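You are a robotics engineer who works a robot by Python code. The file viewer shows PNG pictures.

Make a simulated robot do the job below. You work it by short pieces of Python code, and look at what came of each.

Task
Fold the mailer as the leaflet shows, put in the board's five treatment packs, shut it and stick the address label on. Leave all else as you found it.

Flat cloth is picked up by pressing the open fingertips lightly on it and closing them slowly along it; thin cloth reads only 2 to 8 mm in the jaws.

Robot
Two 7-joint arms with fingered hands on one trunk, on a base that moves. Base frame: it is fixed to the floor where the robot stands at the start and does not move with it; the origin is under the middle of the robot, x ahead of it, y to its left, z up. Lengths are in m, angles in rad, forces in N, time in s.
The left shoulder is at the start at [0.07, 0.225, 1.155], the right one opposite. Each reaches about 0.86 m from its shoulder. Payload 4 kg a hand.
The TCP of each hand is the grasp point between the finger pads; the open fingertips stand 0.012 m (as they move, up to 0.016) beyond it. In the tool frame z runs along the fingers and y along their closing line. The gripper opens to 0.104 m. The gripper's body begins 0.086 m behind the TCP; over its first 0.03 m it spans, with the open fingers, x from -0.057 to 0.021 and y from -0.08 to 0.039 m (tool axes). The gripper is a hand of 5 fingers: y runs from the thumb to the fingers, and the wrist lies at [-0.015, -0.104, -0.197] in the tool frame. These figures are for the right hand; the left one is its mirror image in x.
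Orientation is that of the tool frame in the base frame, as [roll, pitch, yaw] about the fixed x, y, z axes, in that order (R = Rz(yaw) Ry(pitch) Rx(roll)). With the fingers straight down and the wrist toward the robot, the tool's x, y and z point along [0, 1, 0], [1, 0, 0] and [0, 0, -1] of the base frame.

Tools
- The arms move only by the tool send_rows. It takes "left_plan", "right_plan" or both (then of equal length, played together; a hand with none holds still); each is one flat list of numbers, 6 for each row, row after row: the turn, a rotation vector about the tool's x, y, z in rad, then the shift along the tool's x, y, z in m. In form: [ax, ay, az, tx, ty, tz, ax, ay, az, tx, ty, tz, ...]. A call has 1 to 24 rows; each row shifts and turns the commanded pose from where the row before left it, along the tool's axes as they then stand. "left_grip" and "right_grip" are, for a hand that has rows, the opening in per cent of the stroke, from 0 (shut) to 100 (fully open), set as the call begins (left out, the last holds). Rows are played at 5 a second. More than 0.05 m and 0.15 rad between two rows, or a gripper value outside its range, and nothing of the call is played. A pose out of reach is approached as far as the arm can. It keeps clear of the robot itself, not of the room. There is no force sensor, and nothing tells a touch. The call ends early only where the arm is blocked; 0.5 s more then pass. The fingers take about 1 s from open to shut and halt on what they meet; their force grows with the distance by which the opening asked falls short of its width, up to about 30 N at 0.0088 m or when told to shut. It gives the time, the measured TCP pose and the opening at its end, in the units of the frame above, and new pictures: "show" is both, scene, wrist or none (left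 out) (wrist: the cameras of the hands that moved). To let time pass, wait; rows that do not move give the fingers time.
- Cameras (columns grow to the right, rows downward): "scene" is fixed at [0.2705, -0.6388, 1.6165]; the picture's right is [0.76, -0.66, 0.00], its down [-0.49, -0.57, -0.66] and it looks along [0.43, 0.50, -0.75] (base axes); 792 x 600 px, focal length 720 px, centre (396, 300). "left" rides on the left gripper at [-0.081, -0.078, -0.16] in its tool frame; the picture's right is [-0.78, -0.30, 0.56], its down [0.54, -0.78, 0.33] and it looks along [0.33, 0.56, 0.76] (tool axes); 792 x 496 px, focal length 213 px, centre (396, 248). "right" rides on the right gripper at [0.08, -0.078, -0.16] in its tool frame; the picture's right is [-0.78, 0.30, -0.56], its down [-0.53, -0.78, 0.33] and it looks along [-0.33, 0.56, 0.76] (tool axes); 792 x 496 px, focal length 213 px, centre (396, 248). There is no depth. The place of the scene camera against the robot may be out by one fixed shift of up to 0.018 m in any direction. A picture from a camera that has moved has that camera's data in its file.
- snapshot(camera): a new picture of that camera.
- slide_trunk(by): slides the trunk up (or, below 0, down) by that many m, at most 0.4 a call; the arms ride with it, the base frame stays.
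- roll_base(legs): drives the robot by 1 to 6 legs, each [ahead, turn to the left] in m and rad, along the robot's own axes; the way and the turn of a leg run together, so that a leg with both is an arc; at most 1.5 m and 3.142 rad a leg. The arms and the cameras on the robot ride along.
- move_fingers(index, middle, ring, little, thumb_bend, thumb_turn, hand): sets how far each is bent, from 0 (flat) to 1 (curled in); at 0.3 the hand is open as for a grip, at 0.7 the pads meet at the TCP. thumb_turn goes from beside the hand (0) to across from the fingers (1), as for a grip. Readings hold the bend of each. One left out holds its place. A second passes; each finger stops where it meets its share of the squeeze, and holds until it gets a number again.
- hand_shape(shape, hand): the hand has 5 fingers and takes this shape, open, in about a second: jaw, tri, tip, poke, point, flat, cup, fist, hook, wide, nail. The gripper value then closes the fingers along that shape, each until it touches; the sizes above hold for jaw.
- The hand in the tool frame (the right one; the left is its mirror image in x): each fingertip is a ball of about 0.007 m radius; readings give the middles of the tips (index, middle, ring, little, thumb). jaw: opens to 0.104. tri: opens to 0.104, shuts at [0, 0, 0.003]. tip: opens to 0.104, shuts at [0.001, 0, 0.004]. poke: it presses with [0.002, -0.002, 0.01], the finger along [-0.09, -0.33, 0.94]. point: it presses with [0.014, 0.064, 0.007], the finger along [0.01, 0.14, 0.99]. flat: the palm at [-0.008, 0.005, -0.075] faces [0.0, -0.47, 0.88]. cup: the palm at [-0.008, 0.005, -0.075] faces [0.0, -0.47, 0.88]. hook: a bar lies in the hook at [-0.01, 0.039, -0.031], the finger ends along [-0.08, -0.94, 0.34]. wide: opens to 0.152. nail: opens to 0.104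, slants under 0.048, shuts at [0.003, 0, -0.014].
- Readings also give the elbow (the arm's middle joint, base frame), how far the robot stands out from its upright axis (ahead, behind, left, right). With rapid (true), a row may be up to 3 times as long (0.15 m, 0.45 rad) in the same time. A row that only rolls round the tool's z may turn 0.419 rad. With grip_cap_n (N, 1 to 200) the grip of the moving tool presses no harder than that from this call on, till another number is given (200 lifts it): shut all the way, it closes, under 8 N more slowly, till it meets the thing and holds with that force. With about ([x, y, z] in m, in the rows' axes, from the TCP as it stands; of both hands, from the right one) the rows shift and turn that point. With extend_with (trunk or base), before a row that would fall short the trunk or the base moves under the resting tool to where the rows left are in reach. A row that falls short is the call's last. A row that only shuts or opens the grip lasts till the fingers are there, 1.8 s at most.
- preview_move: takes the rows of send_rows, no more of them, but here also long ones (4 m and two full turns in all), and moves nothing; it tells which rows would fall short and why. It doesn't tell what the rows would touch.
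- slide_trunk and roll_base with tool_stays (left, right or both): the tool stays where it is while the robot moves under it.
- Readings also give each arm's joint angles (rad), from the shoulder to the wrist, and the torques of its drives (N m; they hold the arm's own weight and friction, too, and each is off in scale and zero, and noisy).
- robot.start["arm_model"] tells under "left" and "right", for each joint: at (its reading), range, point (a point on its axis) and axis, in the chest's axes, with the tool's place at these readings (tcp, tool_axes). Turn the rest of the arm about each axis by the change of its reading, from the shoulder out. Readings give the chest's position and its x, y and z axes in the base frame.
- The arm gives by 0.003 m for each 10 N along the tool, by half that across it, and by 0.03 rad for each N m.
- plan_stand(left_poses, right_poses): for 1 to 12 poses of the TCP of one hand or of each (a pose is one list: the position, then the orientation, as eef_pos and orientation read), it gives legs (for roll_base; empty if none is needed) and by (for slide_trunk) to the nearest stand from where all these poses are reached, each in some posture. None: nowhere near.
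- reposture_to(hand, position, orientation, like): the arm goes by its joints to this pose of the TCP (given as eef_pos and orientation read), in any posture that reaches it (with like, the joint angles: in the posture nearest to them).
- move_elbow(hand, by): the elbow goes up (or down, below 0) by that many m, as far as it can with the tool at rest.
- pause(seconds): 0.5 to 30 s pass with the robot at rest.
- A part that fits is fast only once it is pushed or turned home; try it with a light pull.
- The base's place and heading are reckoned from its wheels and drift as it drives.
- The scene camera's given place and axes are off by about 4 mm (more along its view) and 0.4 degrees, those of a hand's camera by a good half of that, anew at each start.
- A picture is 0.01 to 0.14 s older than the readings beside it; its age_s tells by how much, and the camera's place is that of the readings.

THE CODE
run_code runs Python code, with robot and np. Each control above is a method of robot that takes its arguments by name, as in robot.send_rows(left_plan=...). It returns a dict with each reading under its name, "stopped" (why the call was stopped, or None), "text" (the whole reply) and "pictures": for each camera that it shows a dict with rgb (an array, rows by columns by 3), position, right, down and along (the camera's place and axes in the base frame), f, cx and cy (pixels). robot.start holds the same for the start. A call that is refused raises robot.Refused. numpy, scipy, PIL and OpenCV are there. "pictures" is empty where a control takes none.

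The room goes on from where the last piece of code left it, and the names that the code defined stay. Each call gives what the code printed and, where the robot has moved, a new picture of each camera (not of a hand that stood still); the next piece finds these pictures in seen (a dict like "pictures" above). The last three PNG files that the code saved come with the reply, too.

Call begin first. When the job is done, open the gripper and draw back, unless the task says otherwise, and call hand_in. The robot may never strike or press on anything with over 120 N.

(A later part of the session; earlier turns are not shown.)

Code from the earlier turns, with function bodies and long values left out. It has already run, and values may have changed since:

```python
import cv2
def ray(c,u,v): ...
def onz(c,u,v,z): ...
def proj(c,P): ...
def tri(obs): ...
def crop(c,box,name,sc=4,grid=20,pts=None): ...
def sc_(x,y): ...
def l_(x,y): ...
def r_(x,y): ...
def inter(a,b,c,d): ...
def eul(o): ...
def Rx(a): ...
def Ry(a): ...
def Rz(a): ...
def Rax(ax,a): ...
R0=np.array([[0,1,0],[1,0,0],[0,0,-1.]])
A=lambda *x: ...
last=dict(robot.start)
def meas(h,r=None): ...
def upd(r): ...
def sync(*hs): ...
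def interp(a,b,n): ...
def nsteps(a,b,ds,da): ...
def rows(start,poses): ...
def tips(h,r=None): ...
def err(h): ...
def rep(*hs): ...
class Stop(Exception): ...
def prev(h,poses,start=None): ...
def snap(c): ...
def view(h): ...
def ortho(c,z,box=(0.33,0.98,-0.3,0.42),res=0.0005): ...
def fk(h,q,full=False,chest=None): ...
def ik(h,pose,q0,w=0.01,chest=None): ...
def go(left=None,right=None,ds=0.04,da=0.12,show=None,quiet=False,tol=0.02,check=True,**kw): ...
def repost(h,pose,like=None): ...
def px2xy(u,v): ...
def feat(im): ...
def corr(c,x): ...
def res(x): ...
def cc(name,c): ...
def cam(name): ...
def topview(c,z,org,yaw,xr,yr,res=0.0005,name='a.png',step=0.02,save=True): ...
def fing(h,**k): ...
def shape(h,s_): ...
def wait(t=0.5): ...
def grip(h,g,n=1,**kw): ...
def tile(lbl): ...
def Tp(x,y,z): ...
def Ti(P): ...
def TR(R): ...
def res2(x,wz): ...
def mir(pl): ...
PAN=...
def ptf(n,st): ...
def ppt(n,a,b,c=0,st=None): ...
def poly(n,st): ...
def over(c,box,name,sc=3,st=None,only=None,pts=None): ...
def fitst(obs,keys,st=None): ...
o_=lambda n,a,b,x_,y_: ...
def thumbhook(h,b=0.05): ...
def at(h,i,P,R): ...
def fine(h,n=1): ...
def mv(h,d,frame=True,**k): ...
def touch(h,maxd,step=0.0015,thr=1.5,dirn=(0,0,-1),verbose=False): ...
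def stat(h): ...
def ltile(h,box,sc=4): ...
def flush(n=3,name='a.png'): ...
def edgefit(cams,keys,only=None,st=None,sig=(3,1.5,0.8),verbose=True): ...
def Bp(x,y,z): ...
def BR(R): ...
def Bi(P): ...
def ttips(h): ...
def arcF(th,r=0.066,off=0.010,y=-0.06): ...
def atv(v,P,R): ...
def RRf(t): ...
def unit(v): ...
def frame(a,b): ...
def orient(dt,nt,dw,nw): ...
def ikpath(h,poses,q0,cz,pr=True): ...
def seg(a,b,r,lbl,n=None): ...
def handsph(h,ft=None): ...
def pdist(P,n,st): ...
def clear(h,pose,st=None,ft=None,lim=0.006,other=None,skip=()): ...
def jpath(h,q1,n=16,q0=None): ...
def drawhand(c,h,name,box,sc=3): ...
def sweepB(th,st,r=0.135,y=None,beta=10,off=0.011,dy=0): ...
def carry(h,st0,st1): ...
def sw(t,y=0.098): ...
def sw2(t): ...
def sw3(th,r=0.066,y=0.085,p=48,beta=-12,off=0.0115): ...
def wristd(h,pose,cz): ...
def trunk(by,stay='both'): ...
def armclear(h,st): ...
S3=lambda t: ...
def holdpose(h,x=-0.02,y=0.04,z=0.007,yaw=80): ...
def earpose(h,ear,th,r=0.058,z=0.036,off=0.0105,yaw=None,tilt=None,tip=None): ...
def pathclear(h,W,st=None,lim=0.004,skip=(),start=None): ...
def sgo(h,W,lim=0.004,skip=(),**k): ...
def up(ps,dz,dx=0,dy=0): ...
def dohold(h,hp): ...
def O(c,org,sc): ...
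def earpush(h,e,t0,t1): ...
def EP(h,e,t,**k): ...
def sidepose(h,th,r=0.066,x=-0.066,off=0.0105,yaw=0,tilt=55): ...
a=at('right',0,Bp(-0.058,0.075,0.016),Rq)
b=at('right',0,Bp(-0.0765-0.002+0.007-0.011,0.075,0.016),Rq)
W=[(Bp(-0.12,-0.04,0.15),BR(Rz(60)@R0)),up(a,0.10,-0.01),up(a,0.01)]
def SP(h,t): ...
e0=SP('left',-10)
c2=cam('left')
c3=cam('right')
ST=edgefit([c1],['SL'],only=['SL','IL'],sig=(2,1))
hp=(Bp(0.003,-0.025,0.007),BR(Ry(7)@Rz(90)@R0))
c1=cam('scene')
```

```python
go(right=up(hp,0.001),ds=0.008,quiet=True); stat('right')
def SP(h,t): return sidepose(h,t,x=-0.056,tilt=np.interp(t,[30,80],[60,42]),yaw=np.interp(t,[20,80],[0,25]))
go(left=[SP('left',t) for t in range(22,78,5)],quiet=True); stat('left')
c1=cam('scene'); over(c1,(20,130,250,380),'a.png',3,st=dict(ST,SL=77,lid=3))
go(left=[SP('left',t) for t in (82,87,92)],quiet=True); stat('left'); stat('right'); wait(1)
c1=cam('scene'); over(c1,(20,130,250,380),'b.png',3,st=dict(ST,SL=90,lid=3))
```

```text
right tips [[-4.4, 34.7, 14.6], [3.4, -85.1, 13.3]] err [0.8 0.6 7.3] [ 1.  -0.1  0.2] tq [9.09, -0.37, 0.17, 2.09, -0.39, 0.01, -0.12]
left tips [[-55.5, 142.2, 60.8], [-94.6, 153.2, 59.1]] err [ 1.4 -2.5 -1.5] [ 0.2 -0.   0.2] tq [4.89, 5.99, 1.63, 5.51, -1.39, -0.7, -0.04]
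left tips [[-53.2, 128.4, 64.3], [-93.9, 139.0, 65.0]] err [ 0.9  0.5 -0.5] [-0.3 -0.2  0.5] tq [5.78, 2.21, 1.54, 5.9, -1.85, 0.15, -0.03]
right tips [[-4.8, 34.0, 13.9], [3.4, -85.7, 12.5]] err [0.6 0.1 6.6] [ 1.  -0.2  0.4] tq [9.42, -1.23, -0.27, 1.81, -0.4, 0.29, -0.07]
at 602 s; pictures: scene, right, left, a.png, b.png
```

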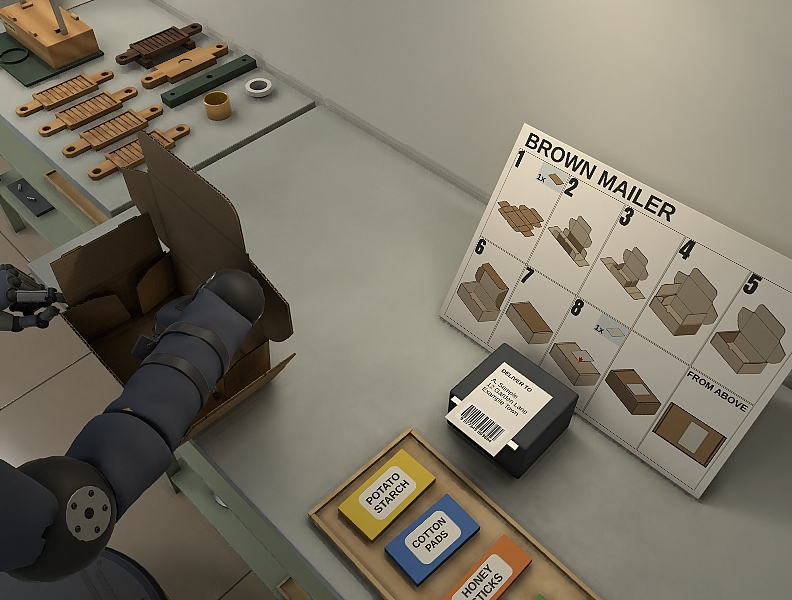

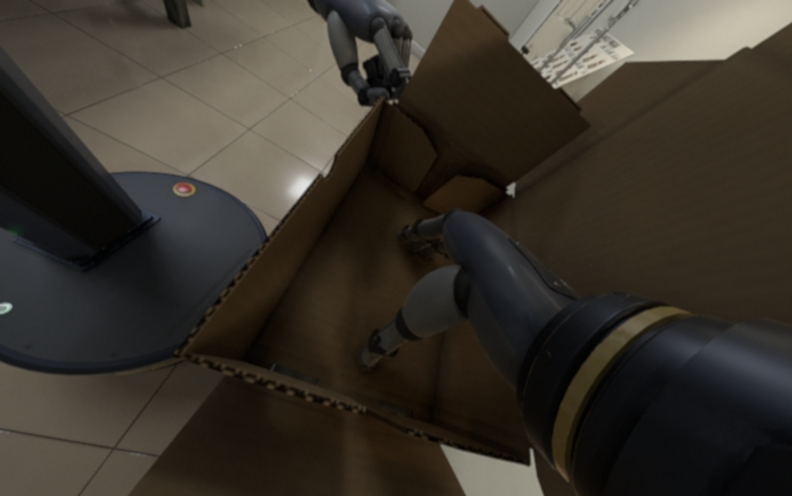

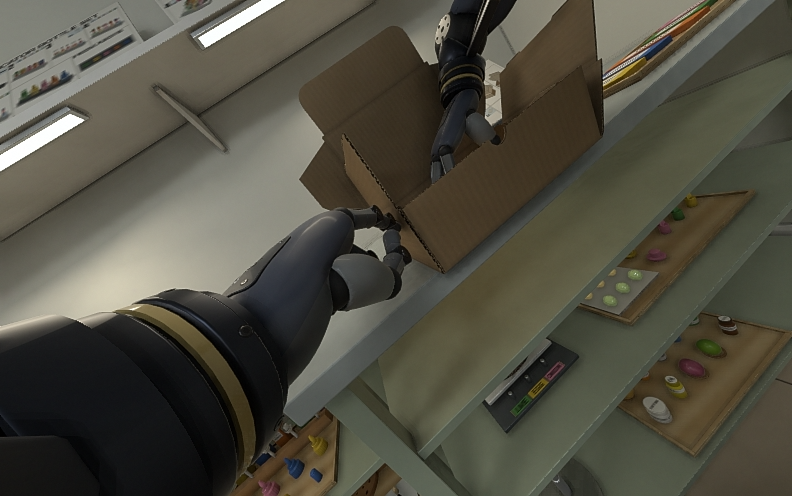

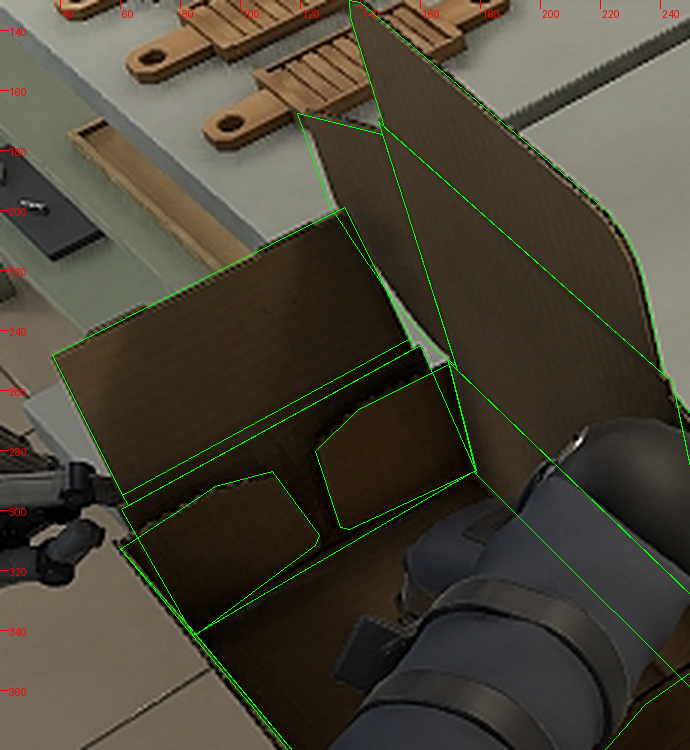

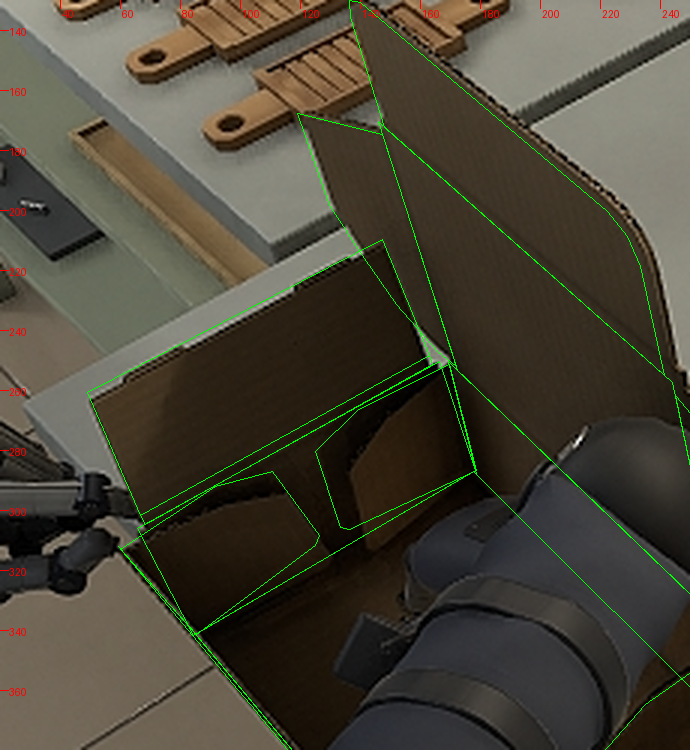

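```python
go(left=[SP('left',t) for t in range(85,44,-5)],quiet=True); mv('left',(-0.04,0.04,0.0),quiet=True); mv('left',(0,0.05,0.08),quiet=True); shape('left','jaw')
ST['SL']=61
mv('right',(0,0,0.009),quiet=True); fing('right',index=0.66,middle=0.66,ring=0.66,little=0.66); wait(1.5); print(last['right_fingertips'])
c1=cam('scene');c3=cam('right')
ST.update(lid=3,yaw=-0.5); ST=edgefit([c1,c3],['x','y','yaw'],only=['SR','IR','SL','IL','F','base'],sig=(3,2,1))
over(c1,(20,110,330,500),'a.png',2.5); over(c3,(150,0,650,496),'b.png',2)
```

```text
[[0.0056, 0.0122, 0.0037], [-0.0107, 0.0121, 0.004], [-0.0274, 0.0128, -0.0006], [-0.0435, 0.0152, -0.0123], [0.0005, -0.0608, 0.0011]]
{'x': -0.1051, 'y': -0.031, 'yaw': -1.6}
at 612 s; pictures: scene, right, left, a.png, b.png
```

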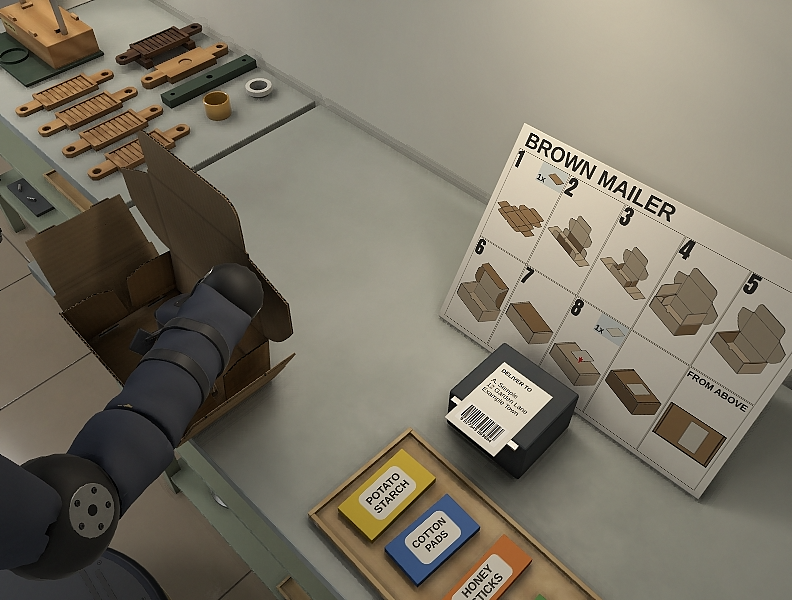

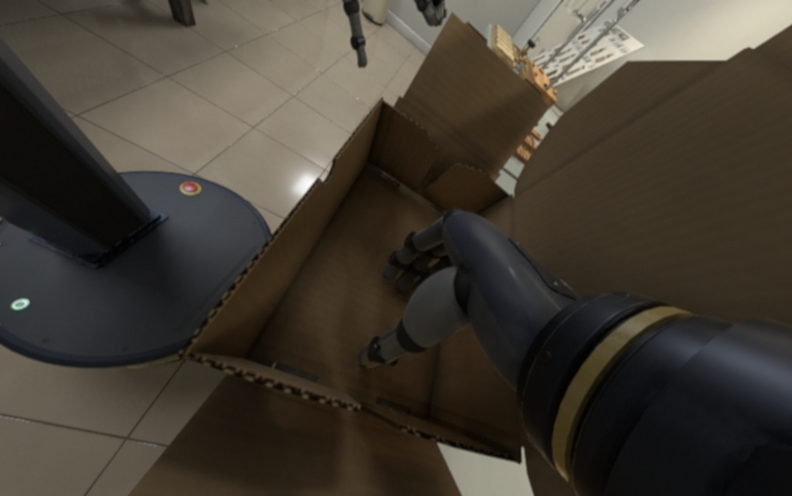

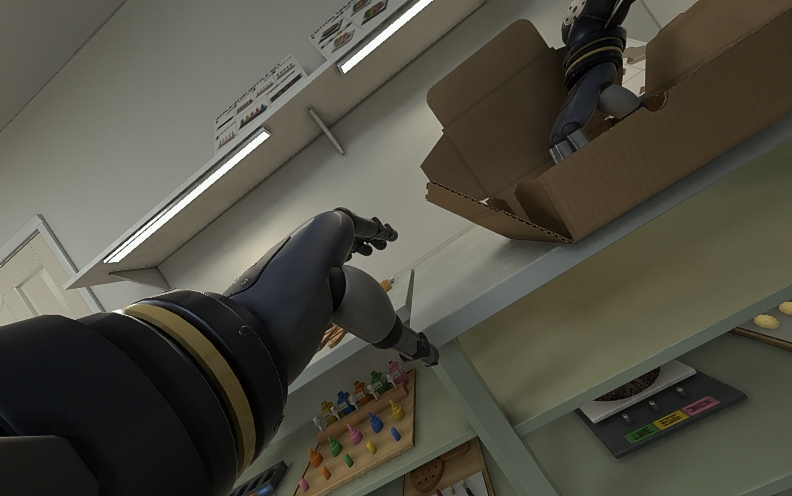

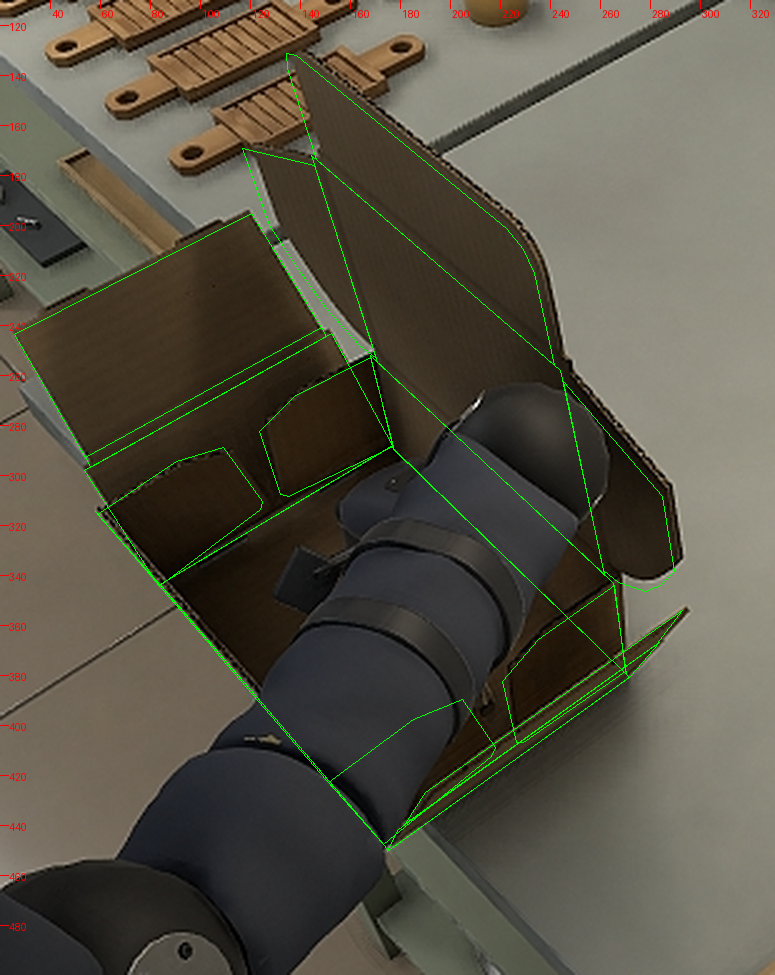

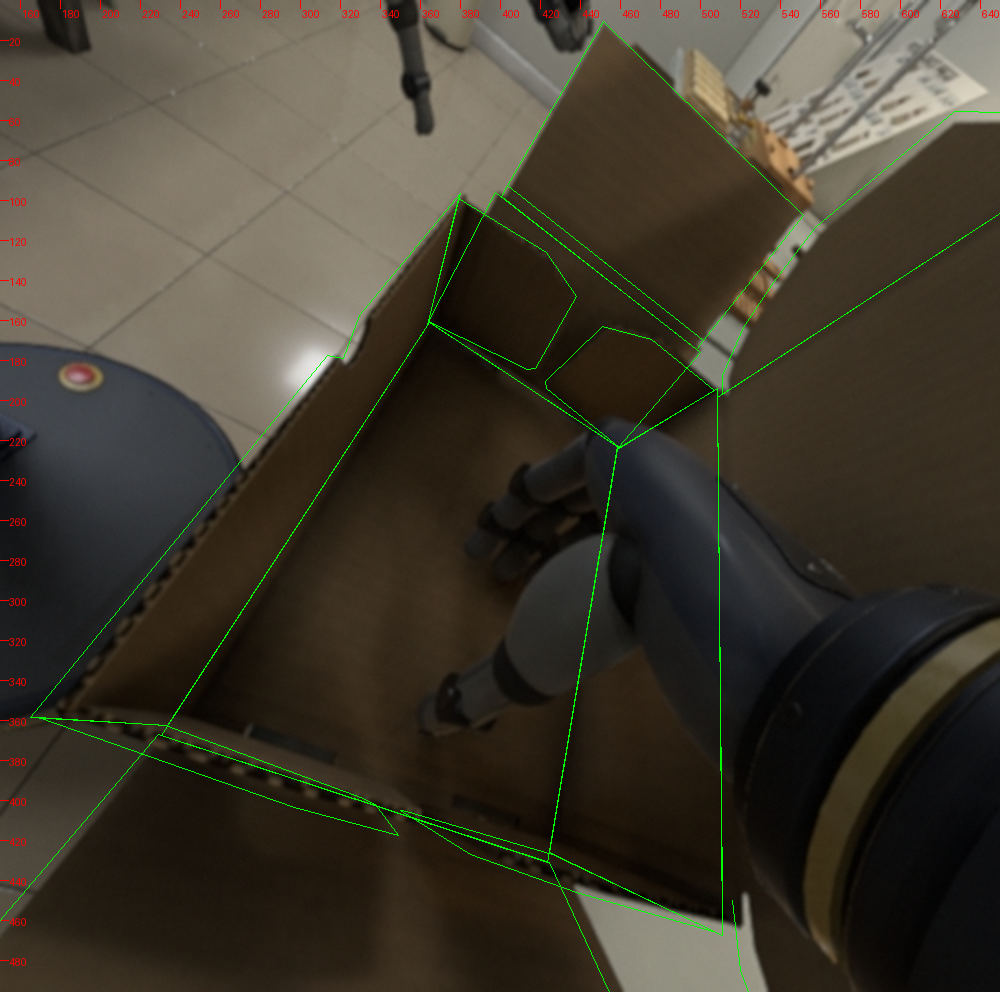

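```python
ST.update(x=-0.1042,y=-0.0303,yaw=-1.3)
mv('right',(0,0,-0.010),quiet=True,ds=0.005); stat('right')
def rollstate(h,u):
    s_=h[0].upper()
    if u<0: S,ph=61+u,0
    elif u<28: S,ph=61+u,u
    else: S,ph=89,u
    return dict(ST,**{'S'+s_:S,'T'+s_:ph/2,'I'+s_:ph/2})
def jawft(h,w):
    m=-1 if h=='left' else 1; y=w/2+0.007
    return np.array([[0.006*m,y,0.003],[-0.011*m,y,0.004],[-0.028*m,y,0],[-0.043*m,y,-0.016],[0,-y,0.002]])
def rollpose(h,u,r=0.056,xc=-0.014,yt=0.1285,squeeze=0.0):
    sg=1 if h=='left' else -1; s_=h[0].upper(); st=rollstate(h,u)
    f=Bi(ppt('I'+s_,0,sg*(202+r*1000),-9.8,st=st)); f=A(sg*f[1],f[2])
    if u<=120:
        tilt=np.radians(np.interp(u,[0,40,90,120],[28,25,15,4])); d=np.interp(u,[60,90,120],[0.118,0.098,yt-0.0575]); t=f+d*A(np.cos(tilt),-np.sin(tilt))
    else:
        tilt=np.radians(np.interp(u,[120,150,180],[4,-3,-3])); d=(yt-f[0])/np.cos(tilt); t=f+d*A(np.cos(tilt),-np.sin(tilt))
    R=BR(Rz(-sg*90)@Ry(-np.degrees(tilt))@R0); m=(f+t)/2
    return (Bp(xc,sg*m[0],m[1])-R@A(0,0,0.0035),R), d-0.014-squeeze
for u in (-8,0,28,60,90,120,150,170,180):
    ps,w=rollpose('left',u); print(u,Bi(ps[0]).round(3),round(w,3),{k:v for k,v in clear('left',ps,rollstate('left',u),ft=jawft('left',w),lim=0.003,other=(meas('right'),)).items()}, clear('right',meas('right'),rollstate('left',u),lim=0.015,skip=('base','lid','dR','tuck','B')).keys().__len__())
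print(prev('left',[up(rollpose('left',-10)[0],0.0,0,0.03)]+[rollpose('left',u)[0] for u in (-8,28,60,90,120,150,180)]))
```

```text
right tips [[-1.9, -9.5, 10.8], [2.5, -82.5, 12.6]] err [0.4 2.  6.8] [ 0.2 -0.2  0.3] tq [9.83, 1.25, 0.51, 1.04, -0.8, 0.14, -0.17]
-8 [-0.014  0.264  0.081] 0.104 {'index/IL': 0, 'index_tip/IL': 0, 'middle/IL': -6, 'middle_tip/IL': 0, 'ring/IL': -4, 'ring_tip/IL': 0, 'little_tip/IL': -3} 7
0 [-0.014  0.248  0.093] 0.104 {'index/IL': 1, 'index_tip/IL': 0, 'middle/IL': -3, 'middle_tip/IL': 0, 'ring/IL': -1, 'ring_tip/IL': 0, 'little_tip/IL': 0} 7
28 [-0.014  0.156  0.116] 0.104 {'index_tip/IL': 1, 'middle_tip/IL': 0, 'ring_tip/IL': 3} 7
60 [-0.014  0.13   0.103] 0.104 {'index_tip/IL': 1, 'middle_tip/IL': 0} 7
90 [-0.014  0.108  0.084] 0.084 {'index_tip/IL': 1, 'middle_tip/IL': 0} 7
120 [-0.014  0.096  0.064] 0.057 {'thumb_tip/SL': 3, 'index_tip/IL': 1, 'middle_tip/IL': 0, 'middle/other index': 15} 8
150 [-0.014  0.102  0.042] 0.038 {'thumb/eFL': 3, 'thumb_tip/eFL': 3, 'thumb/SL': 0, 'thumb_tip/SL': 0, 'index_tip/IL': 0, 'middle_tip/IL': 0, 'ring_tip/IL': 2, 'ring/other middle': 17} 7
170 [-0.014  0.111  0.03 ] 0.021 {'thumb_tip/eFL': 3, 'thumb/SL': 1, 'thumb_tip/SL': 0, 'index_tip/IL': 0, 'middle_tip/IL': 0, 'ring_tip/IL': 1, 'ring/other middle': 26} 7
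180 [-0.014  0.115  0.026] 0.012 {'thumb_tip/eFL': 3, 'thumb/SL': 1, 'thumb_tip/SL': 0, 'index_tip/IL': 0, 'middle_tip/IL': 0, 'ring_tip/IL': 0, 'little_tip/IL': 2} 7
left hand would fall short: row 1, 2, 3, 4, 5, 6, 7, 8 (row 1: joint 3, 7 at its end (1 is at the shoulder); short by 0.045 m and 0.576 rad; another posture of the arm reaches the last pose; with extend_with the robot looks for a place from which the rows are in reach)
left fingertips at the last pose, as now bent (base frame): [[0.419, 0.061, 0.82], [0.436, 0.061, 0.819], [0.453, 0.061, 0.823], [0.468, 0.065, 0.842], [0.417, 0.179, 0.828]]
at 615 s; pictures: scene, right
```

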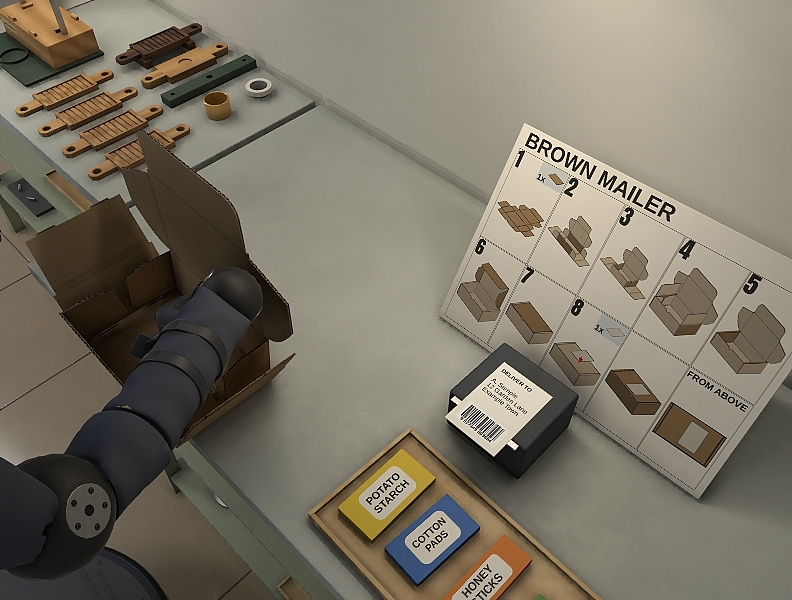

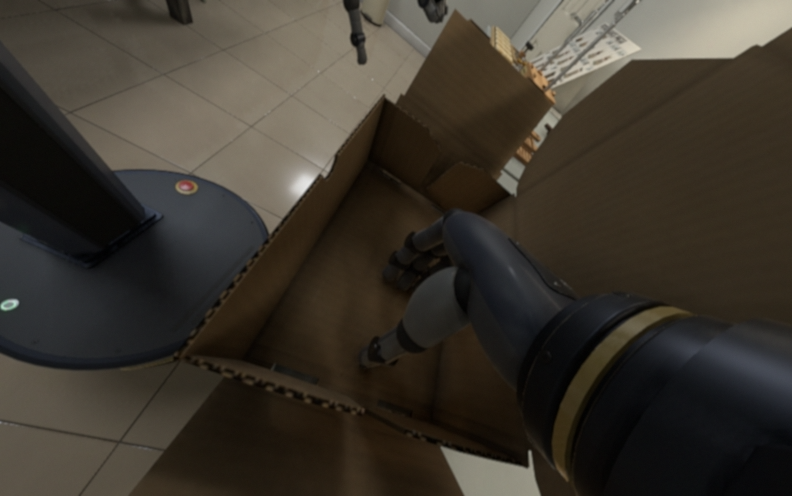

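```python
def transit(h,target,q0,lim=0.015):
    q,e=ik(h,target,q0); pth=jpath(h,q); pth[-1]=target
    o=pathclear(h,pth,lim=lim); zs=[(p_[0]+handsph(h)[0]@p_[1].T)[:,2].min() for p_ in pth]
    print('q',q.round(2),round(e,3),'clear',o,'zmin',round(min(zs),3)); return pth,q,o
T0=up(rollpose('left',-10)[0],0.04,0,0.03)
print(last['left_joint angles'])
pth,q,o=transit('left',T0,[0.8,0.9,-1.2,1.4,1.8,-1.0,-0.7])
if not o:
    go(left=pth); print(prev('left',[rollpose('left',u)[0] for u in (-8,28,60,90,120,150,180)]))
```

```text
[0.106, 0.984, -1.686, 1.602, -1.641, -1.543, 2.531]
q [ 0.3   1.03 -0.73  1.29  2.36 -1.24 -1.94] 0.0 clear {'index_tip/table': -7, 'index/table': -8, 'middle_tip/table': -7, 'middle/table': -8, 'ring_tip/table': 0, 'ring/table': 2, 'little_tip/table': 13, 'little/table': 14} zmin 0.726
at 615 s; pictures: none, as the robot has not moved
```

```python
W=[(Bp(-0.10,0.30,0.13),BR(Rz(-25)@R0)),(Bp(-0.04,0.31,0.14),BR(Rz(-80)@R0)),T0]
print(pathclear('left',W,lim=0.015)); t=prev('left',W+[rollpose('left',u)[0] for u in (-8,28,60,90,120,150,180)]); print(t)
if 'short' not in t: sgo('left',W,lim=0.01); fine('left'); rep('left')
```

```text
{}
every row is in reach
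left fingertips at the last pose, as now bent (base frame): [[0.419, 0.061, 0.82], [0.436, 0.061, 0.819], [0.453, 0.061, 0.823], [0.467, 0.065, 0.842], [0.417, 0.179, 0.828]]
left p [0.4089 0.3022 0.9179] err mm [ 0.4 -0.9 -0.6] deg [ 0.  -0.1  0.1] q [ 0.68  1.13 -1.35  1.29  2.71 -1.11 -2.13] tq [9.67, 9.48, 5.23, 1.96, 0.62, -0.33, -0.05]
at 624 s; pictures: scene, left
```

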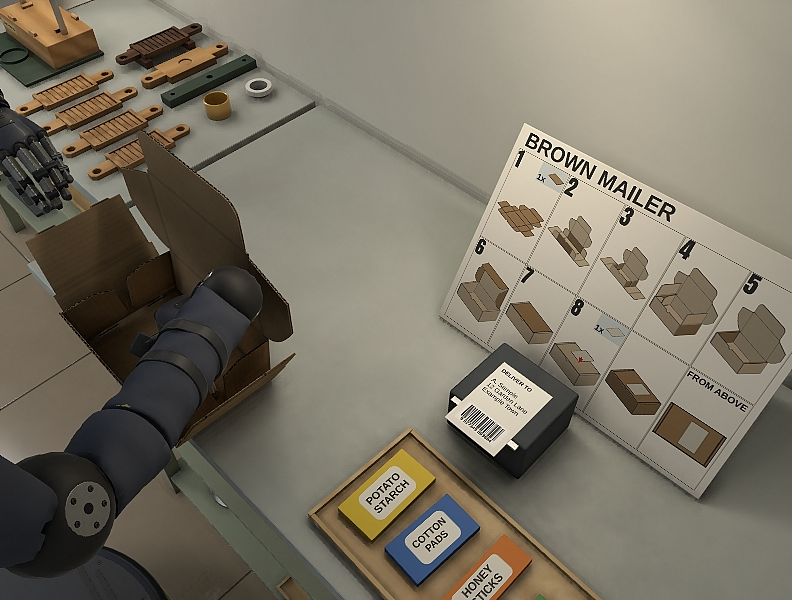

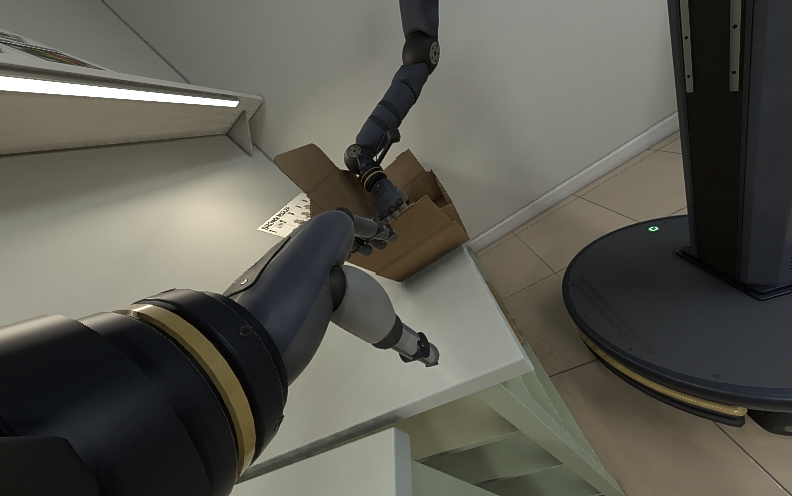

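```python
go(left=[rollpose('left',u)[0] for u in list(range(-10,61,5))],quiet=True); stat('left'); stat('right')
c1=cam('scene'); over(c1,(20,180,250,380),'a.png',3,st=rollstate('left',60),only=['SL','IL','TL','eFL','eBL'])
for u in (75,90):
    ps,w=rollpose('left',u); go(left=[rollpose('left',u-8)[0],ps],left_grip=w/0.104*100,quiet=True,ds=0.006)
stat('left'); stat('right')
c1=cam('scene'); over(c1,(20,180,250,380),'b.png',3,st=rollstate('left',90),only=['SL','IL','TL','eFL','eBL'])
c2=cam('left'); over(c2,(330,120,600,400),'c.png',3,st=rollstate('left',90),only=['SL','IL','TL','eFL','eBL','F'])
```

```text
left tips [[-19.7, 74.7, 122.1], [-13.7, 186.4, 81.1]] err [-0.1  0.4  1.5] [-0.2 -0.  -0.3] tq [11.65, 5.28, 4.89, 3.59, 0.31, 0.11, 0.02]
right tips [[-1.8, -9.7, 11.2], [2.7, -82.7, 12.8]] err [0.5 1.8 7.2] [ 0.3 -0.3  0.3] tq [9.69, 0.95, 0.27, 0.61, -0.86, 0.09, -0.23]
left tips [[-20.3, 58.0, 95.3], [-14.4, 154.0, 70.1]] err [-0.7 -0.4  1.6] [ 0.1 -0.1  0.3] tq [12.04, 4.69, 4.37, 3.41, 0.16, 0.34, 0.07]
right tips [[-2.1, -10.4, 12.3], [2.4, -83.5, 13.8]] err [0.3 1.  8.2] [ 0.4 -0.3  0.3] tq [9.42, 1.35, 0.15, 0.9, -0.76, 0.16, -0.18]
at 633 s; pictures: scene, left, a.png, b.png, c.png
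```

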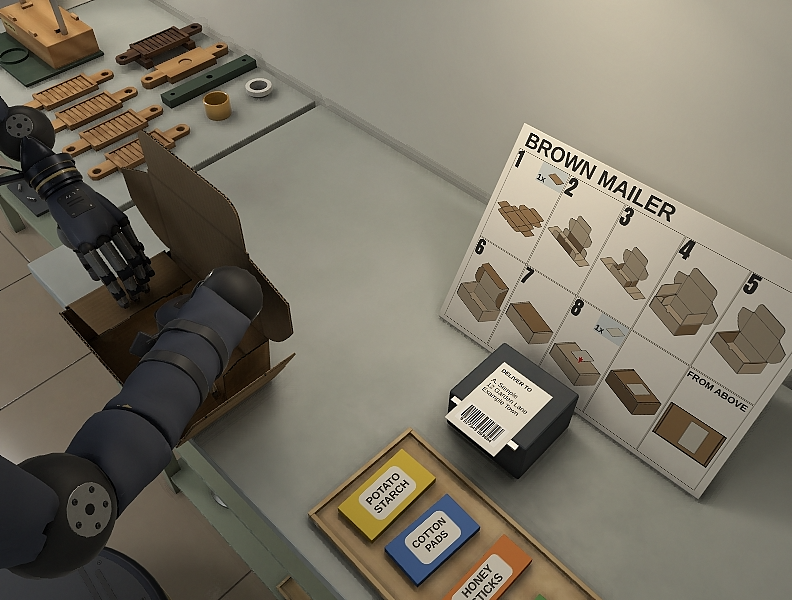

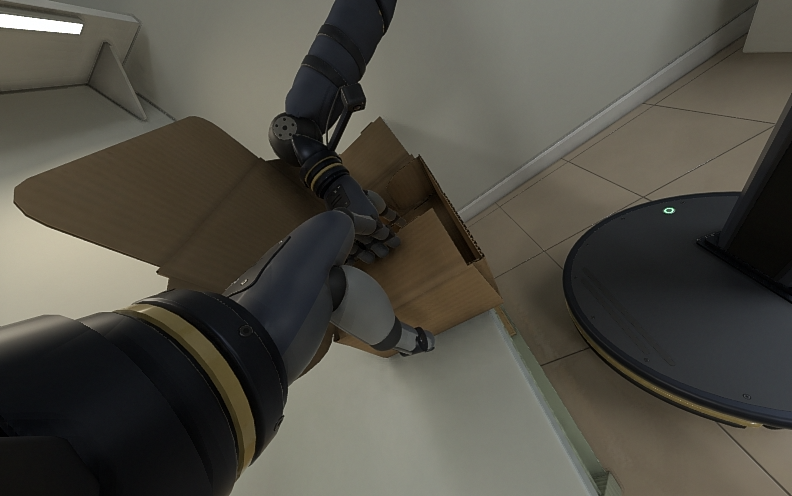

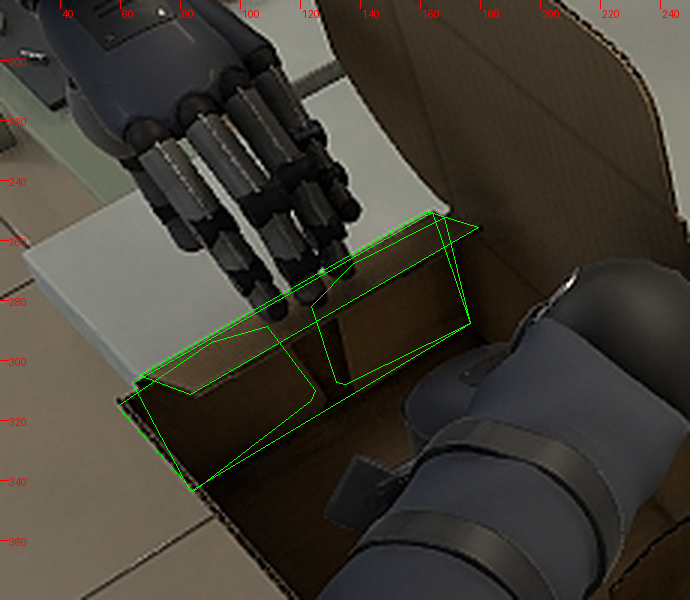

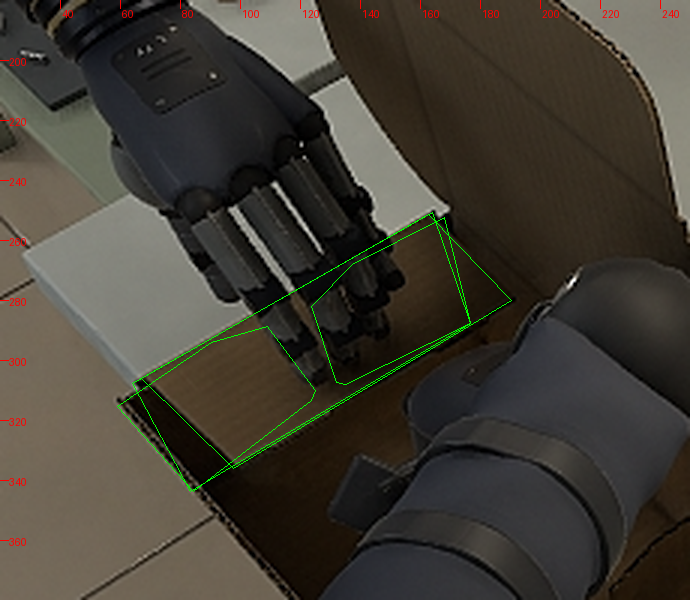

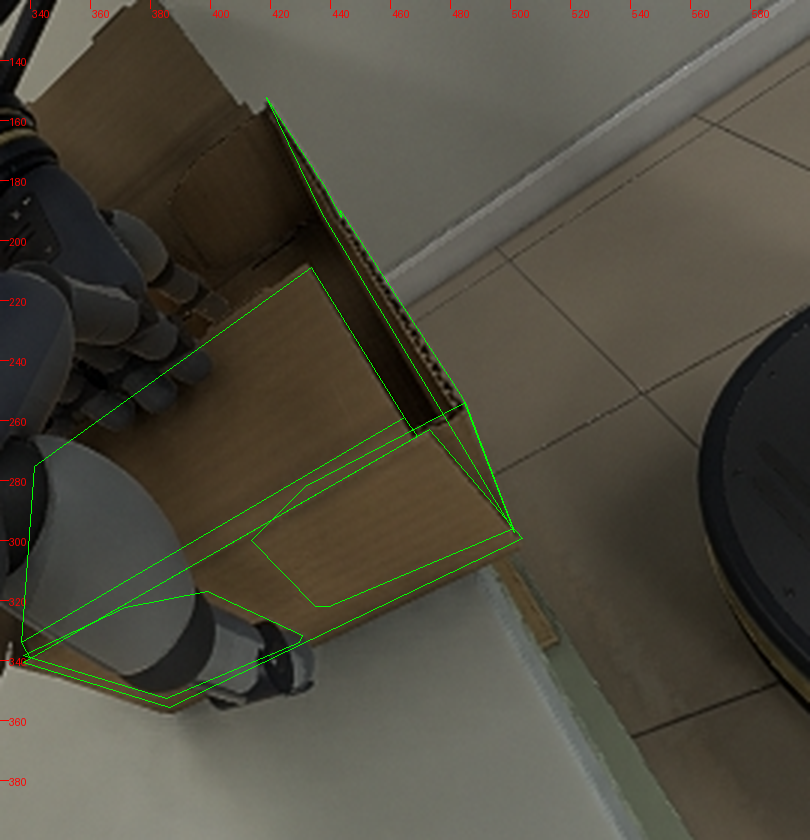

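```python
def rollto(h,u,**k):
    ps,w=rollpose(h,u,**k); go(**{h:ps,h+'_grip':max(0,w/0.104*100)},quiet=True,ds=0.006)
    print(u,'w',round(w,4),last[h+'_gripper_width'],end=' '); stat(h)
for u in (100,110,120,130): rollto('left',u)
ON=['SL','IL','TL','F']
c1=cam('scene'); over(c1,(20,220,250,380),'a.png',3,st=rollstate('left',130),only=ON)
for u in (140,150): rollto('left',u)
c3=cam('right'); over(c3,(330,60,580,260),'b.png',3,st=rollstate('left',150),only=ON)
c2=cam('left'); over(c2,(330,150,600,400),'c.png',3,st=rollstate('left',150),only=ON)
```

```text
100 w 0.075 0.0754 left tips [[-20.5, 57.9, 83.2], [-14.2, 147.2, 66.1]] err [0.2 0.4 1. ] [-0.4 -0.1 -0.2] tq [12.32, 3.74, 5.05, 2.84, 0.14, 0.38, -0.1]
110 w 0.066 0.064 left tips [[-19.9, 57.9, 73.9], [-13.7, 135.7, 63.5]] err [ 0.5 -1.7  1.5] [-0.3 -0.2 -0.1] tq [13.07, 3.43, 4.37, 2.91, -0.02, 0.47, 0.02]
120 w 0.057 0.0555 left tips [[-21.0, 59.1, 61.5], [-15.5, 129.9, 56.8]] err [-1.2 -1.8 -1. ] [-0.2 -0.1 -0. ] tq [12.66, 4.15, 4.38, 2.84, -0.09, 0.57, 0.01]
130 w 0.0502 0.0478 left tips [[-20.5, 66.3, 55.1], [-14.5, 126.7, 54.2]] err [-0.6  0.3  2.3] [-0.1 -0.3 -0. ] tq [13.41, 2.13, 4.27, 2.97, -0.08, 0.56, -0.03]
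140 w 0.0449 0.0407 left tips [[-19.1, 73.0, 44.1], [-13.5, 127.3, 46.5]] err [ 0.7  0.7 -0. ] [-0.  -0.2 -0. ] tq [12.16, 1.15, 3.49, 1.86, 0.12, 0.69, -0.06]
150 w 0.0382 0.0355 left tips [[-20.2, 79.1, 35.8], [-13.2, 127.9, 41.2]] err [ 0.4  1.7 -0.4] [ 0.1 -0.1 -0.1] tq [12.43, 1.55, 4.31, 2.64, -0.12, 0.79, 0.02]
at 639 s; pictures: scene, left, a.png, b.png, c.png
```

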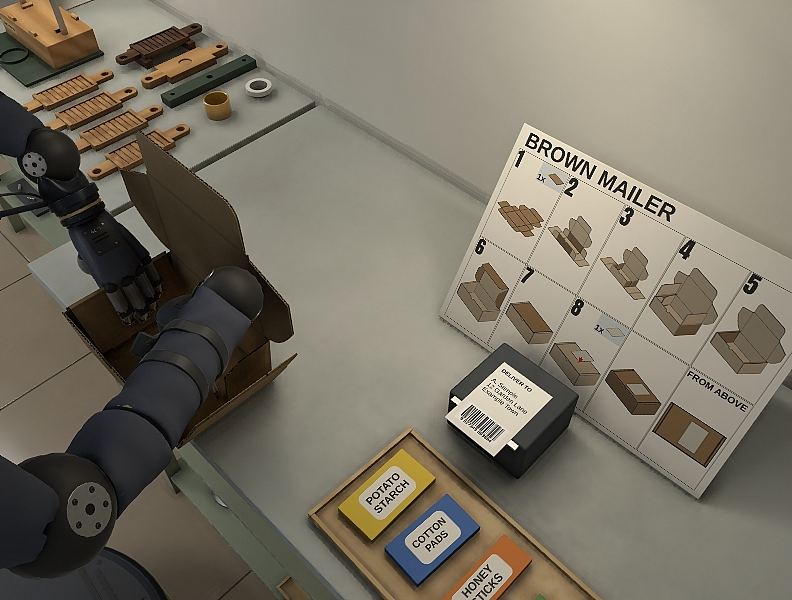

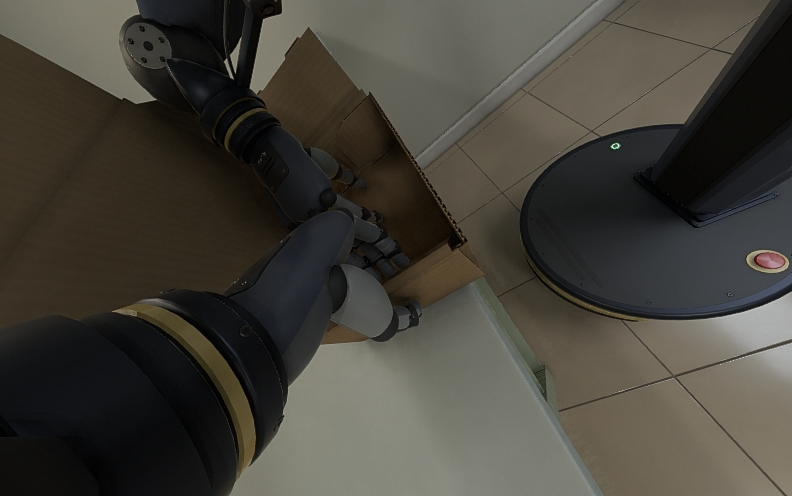

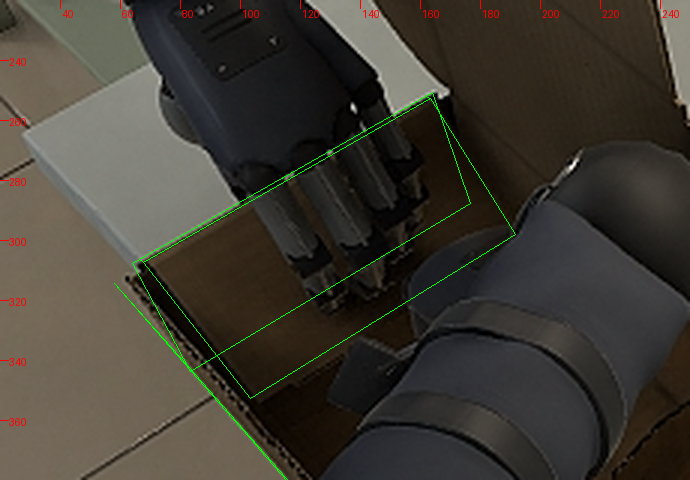

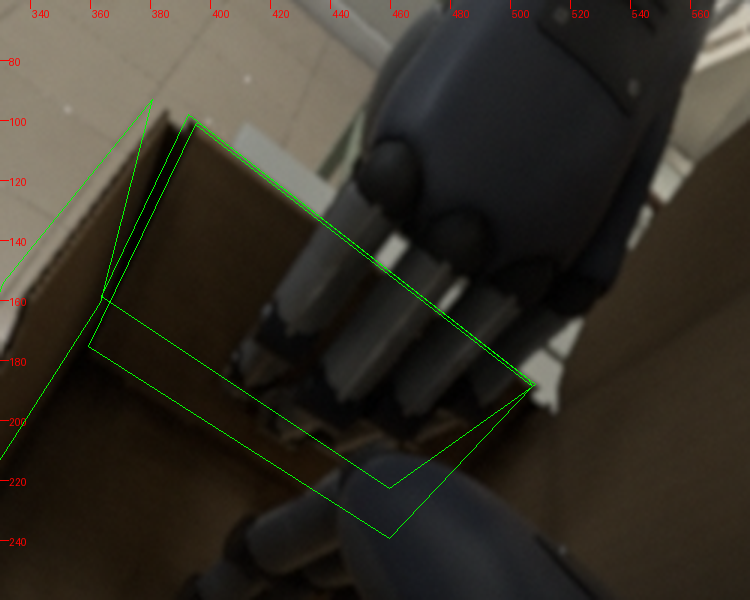

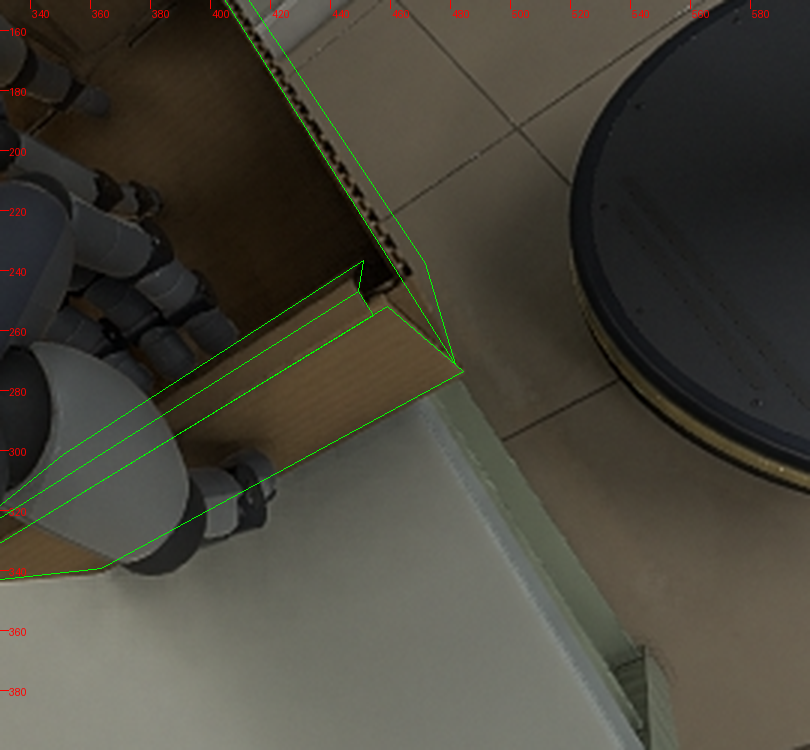

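```python
for u in (158,165,172,180): rollto('left',u)
wait(0.5); print(last['left_gripper_width'],ttips('left').tolist()); stat('right')
ST['F']=86
c3=cam('right'); over(c3,(330,60,580,260),'a.png',3,st=rollstate('left',180),only=ON)
c2=cam('left'); over(c2,(330,150,600,400),'b.png',3,st=rollstate('left',180),only=ON)
```

```text
158 w 0.032 0.0326 left tips [[-18.8, 85.6, 32.8], [-13.4, 125.5, 37.4]] err [ 0.9 -0.2  1.4] [ 0.2 -0.  -0. ] tq [12.57, 1.15, 4.12, 3.56, 0.15, 0.96, -0.05]
165 w 0.026 0.0268 left tips [[-20.1, 92.2, 29.8], [-13.9, 123.8, 33.5]] err [0.1 1.5 1.6] [-0.  -0.1 -0. ] tq [12.07, 1.95, 4.05, 2.98, -0.11, 0.88, -0.04]
172 w 0.0196 0.0223 left tips [[-20.4, 95.5, 29.1], [-14.8, 125.0, 32.1]] err [-0.8  0.4  3.6] [-0.1 -0.2 -0.1] tq [10.24, 1.9, 3.14, 1.78, -0.11, 0.75, -0.19]
180 w 0.0119 0.0168 left tips [[-20.5, 103.5, 26.7], [-14.3, 120.8, 30.9]] err [ 0.3 -0.2  4.4] [-0.3 -0.2  0.1] tq [9.4, 2.87, 2.76, 1.21, -0.19, 0.34, -0.17]
0.0158 [[-19.3, 103.4, 26.4], [-3.0, 102.3, 27.5], [12.3, 101.4, 31.2], [28.1, 100.0, 43.1], [-14.4, 123.7, 30.5]]
right tips [[-2.2, -12.2, 11.3], [2.4, -84.3, 12.9]] err [0.3 0.2 7.2] [ 0.2 -0.3  0.2] tq [9.25, -0.15, 0.18, 1.96, -0.25, 0.06, -0.09]
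at 643 s; pictures: scene, left, a.png, b.png
```

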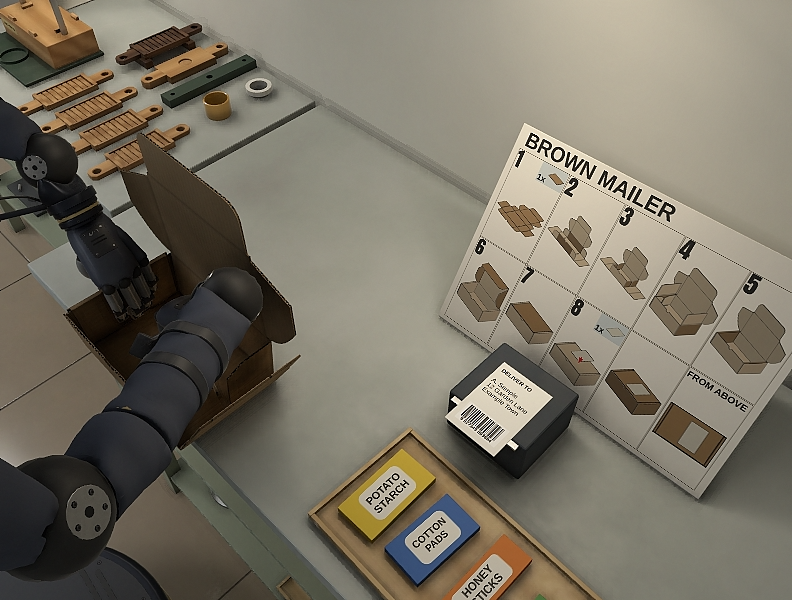

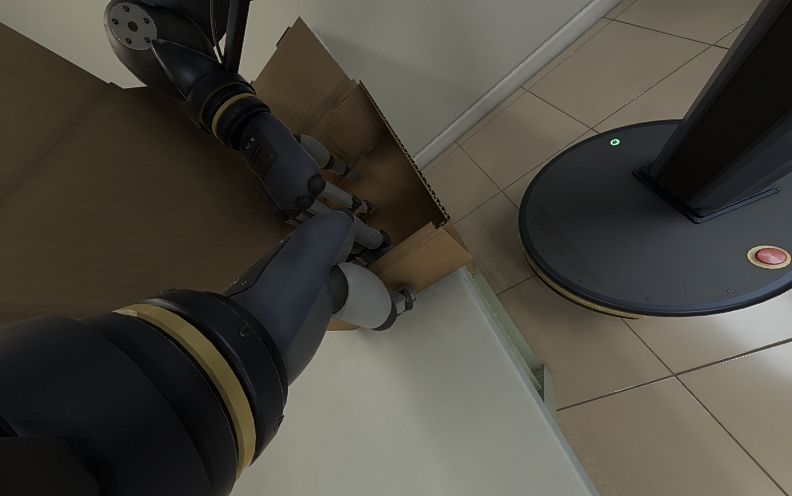

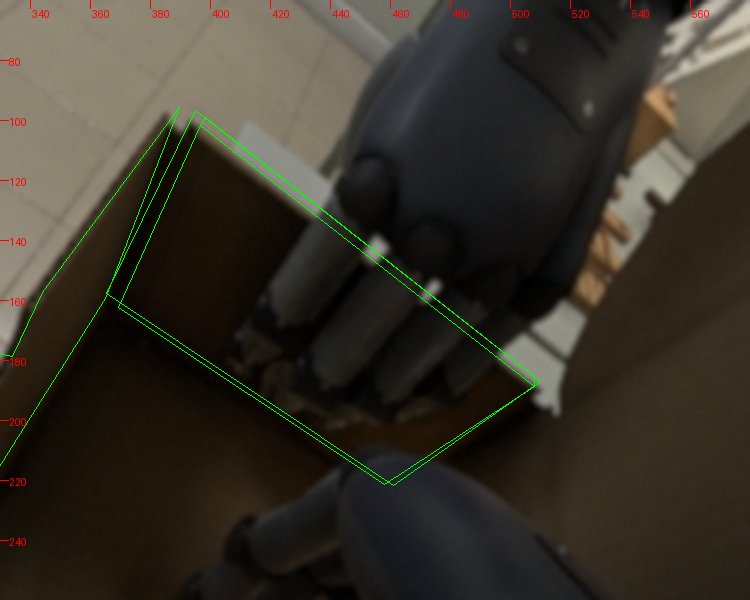

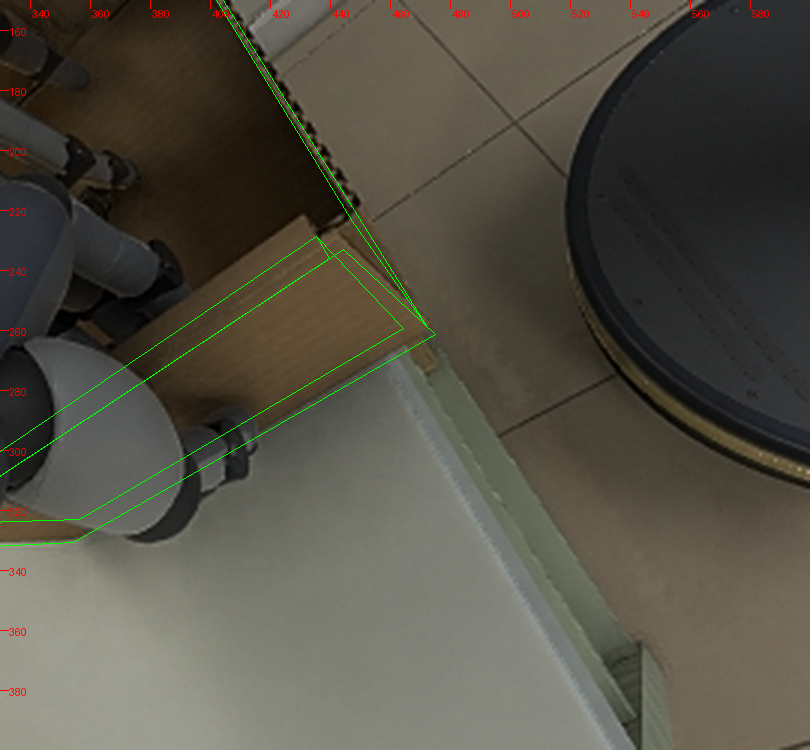

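```python
def bright(c,g=0.55):
    d=dict(c); d['rgb']=(255*(c['rgb']/255.)**g).astype(np.uint8); return d
def avgcam(name,n=4):
    cs=[snap(name) for _ in range(n)]; d=cc(name,cs[-1]); d['rgb']=np.mean([c['rgb'] for c in cs],0).astype(np.uint8); return d
mv('left',(0,0,0.003),quiet=True)
grip('left',22); wait(0.5); print(last['left_gripper_width'],ttips('left')[[0,4]].tolist())
grip('left',40); wait(0.5); print(last['left_gripper_width'],ttips('left')[[0,4]].tolist())
crop(bright(avgcam('right')),(330,60,580,260),'a.png',4); crop(bright(cam('left')),(330,150,600,400),'b.png',3)
```

```text
0.0223 [[-19.6, 96.7, 22.6], [-12.3, 134.2, 25.9]]
0.0399 [[-21.2, 87.4, 24.1], [-13.4, 143.4, 27.4]]
at 647 s; pictures: scene, left, a.png, b.png
```

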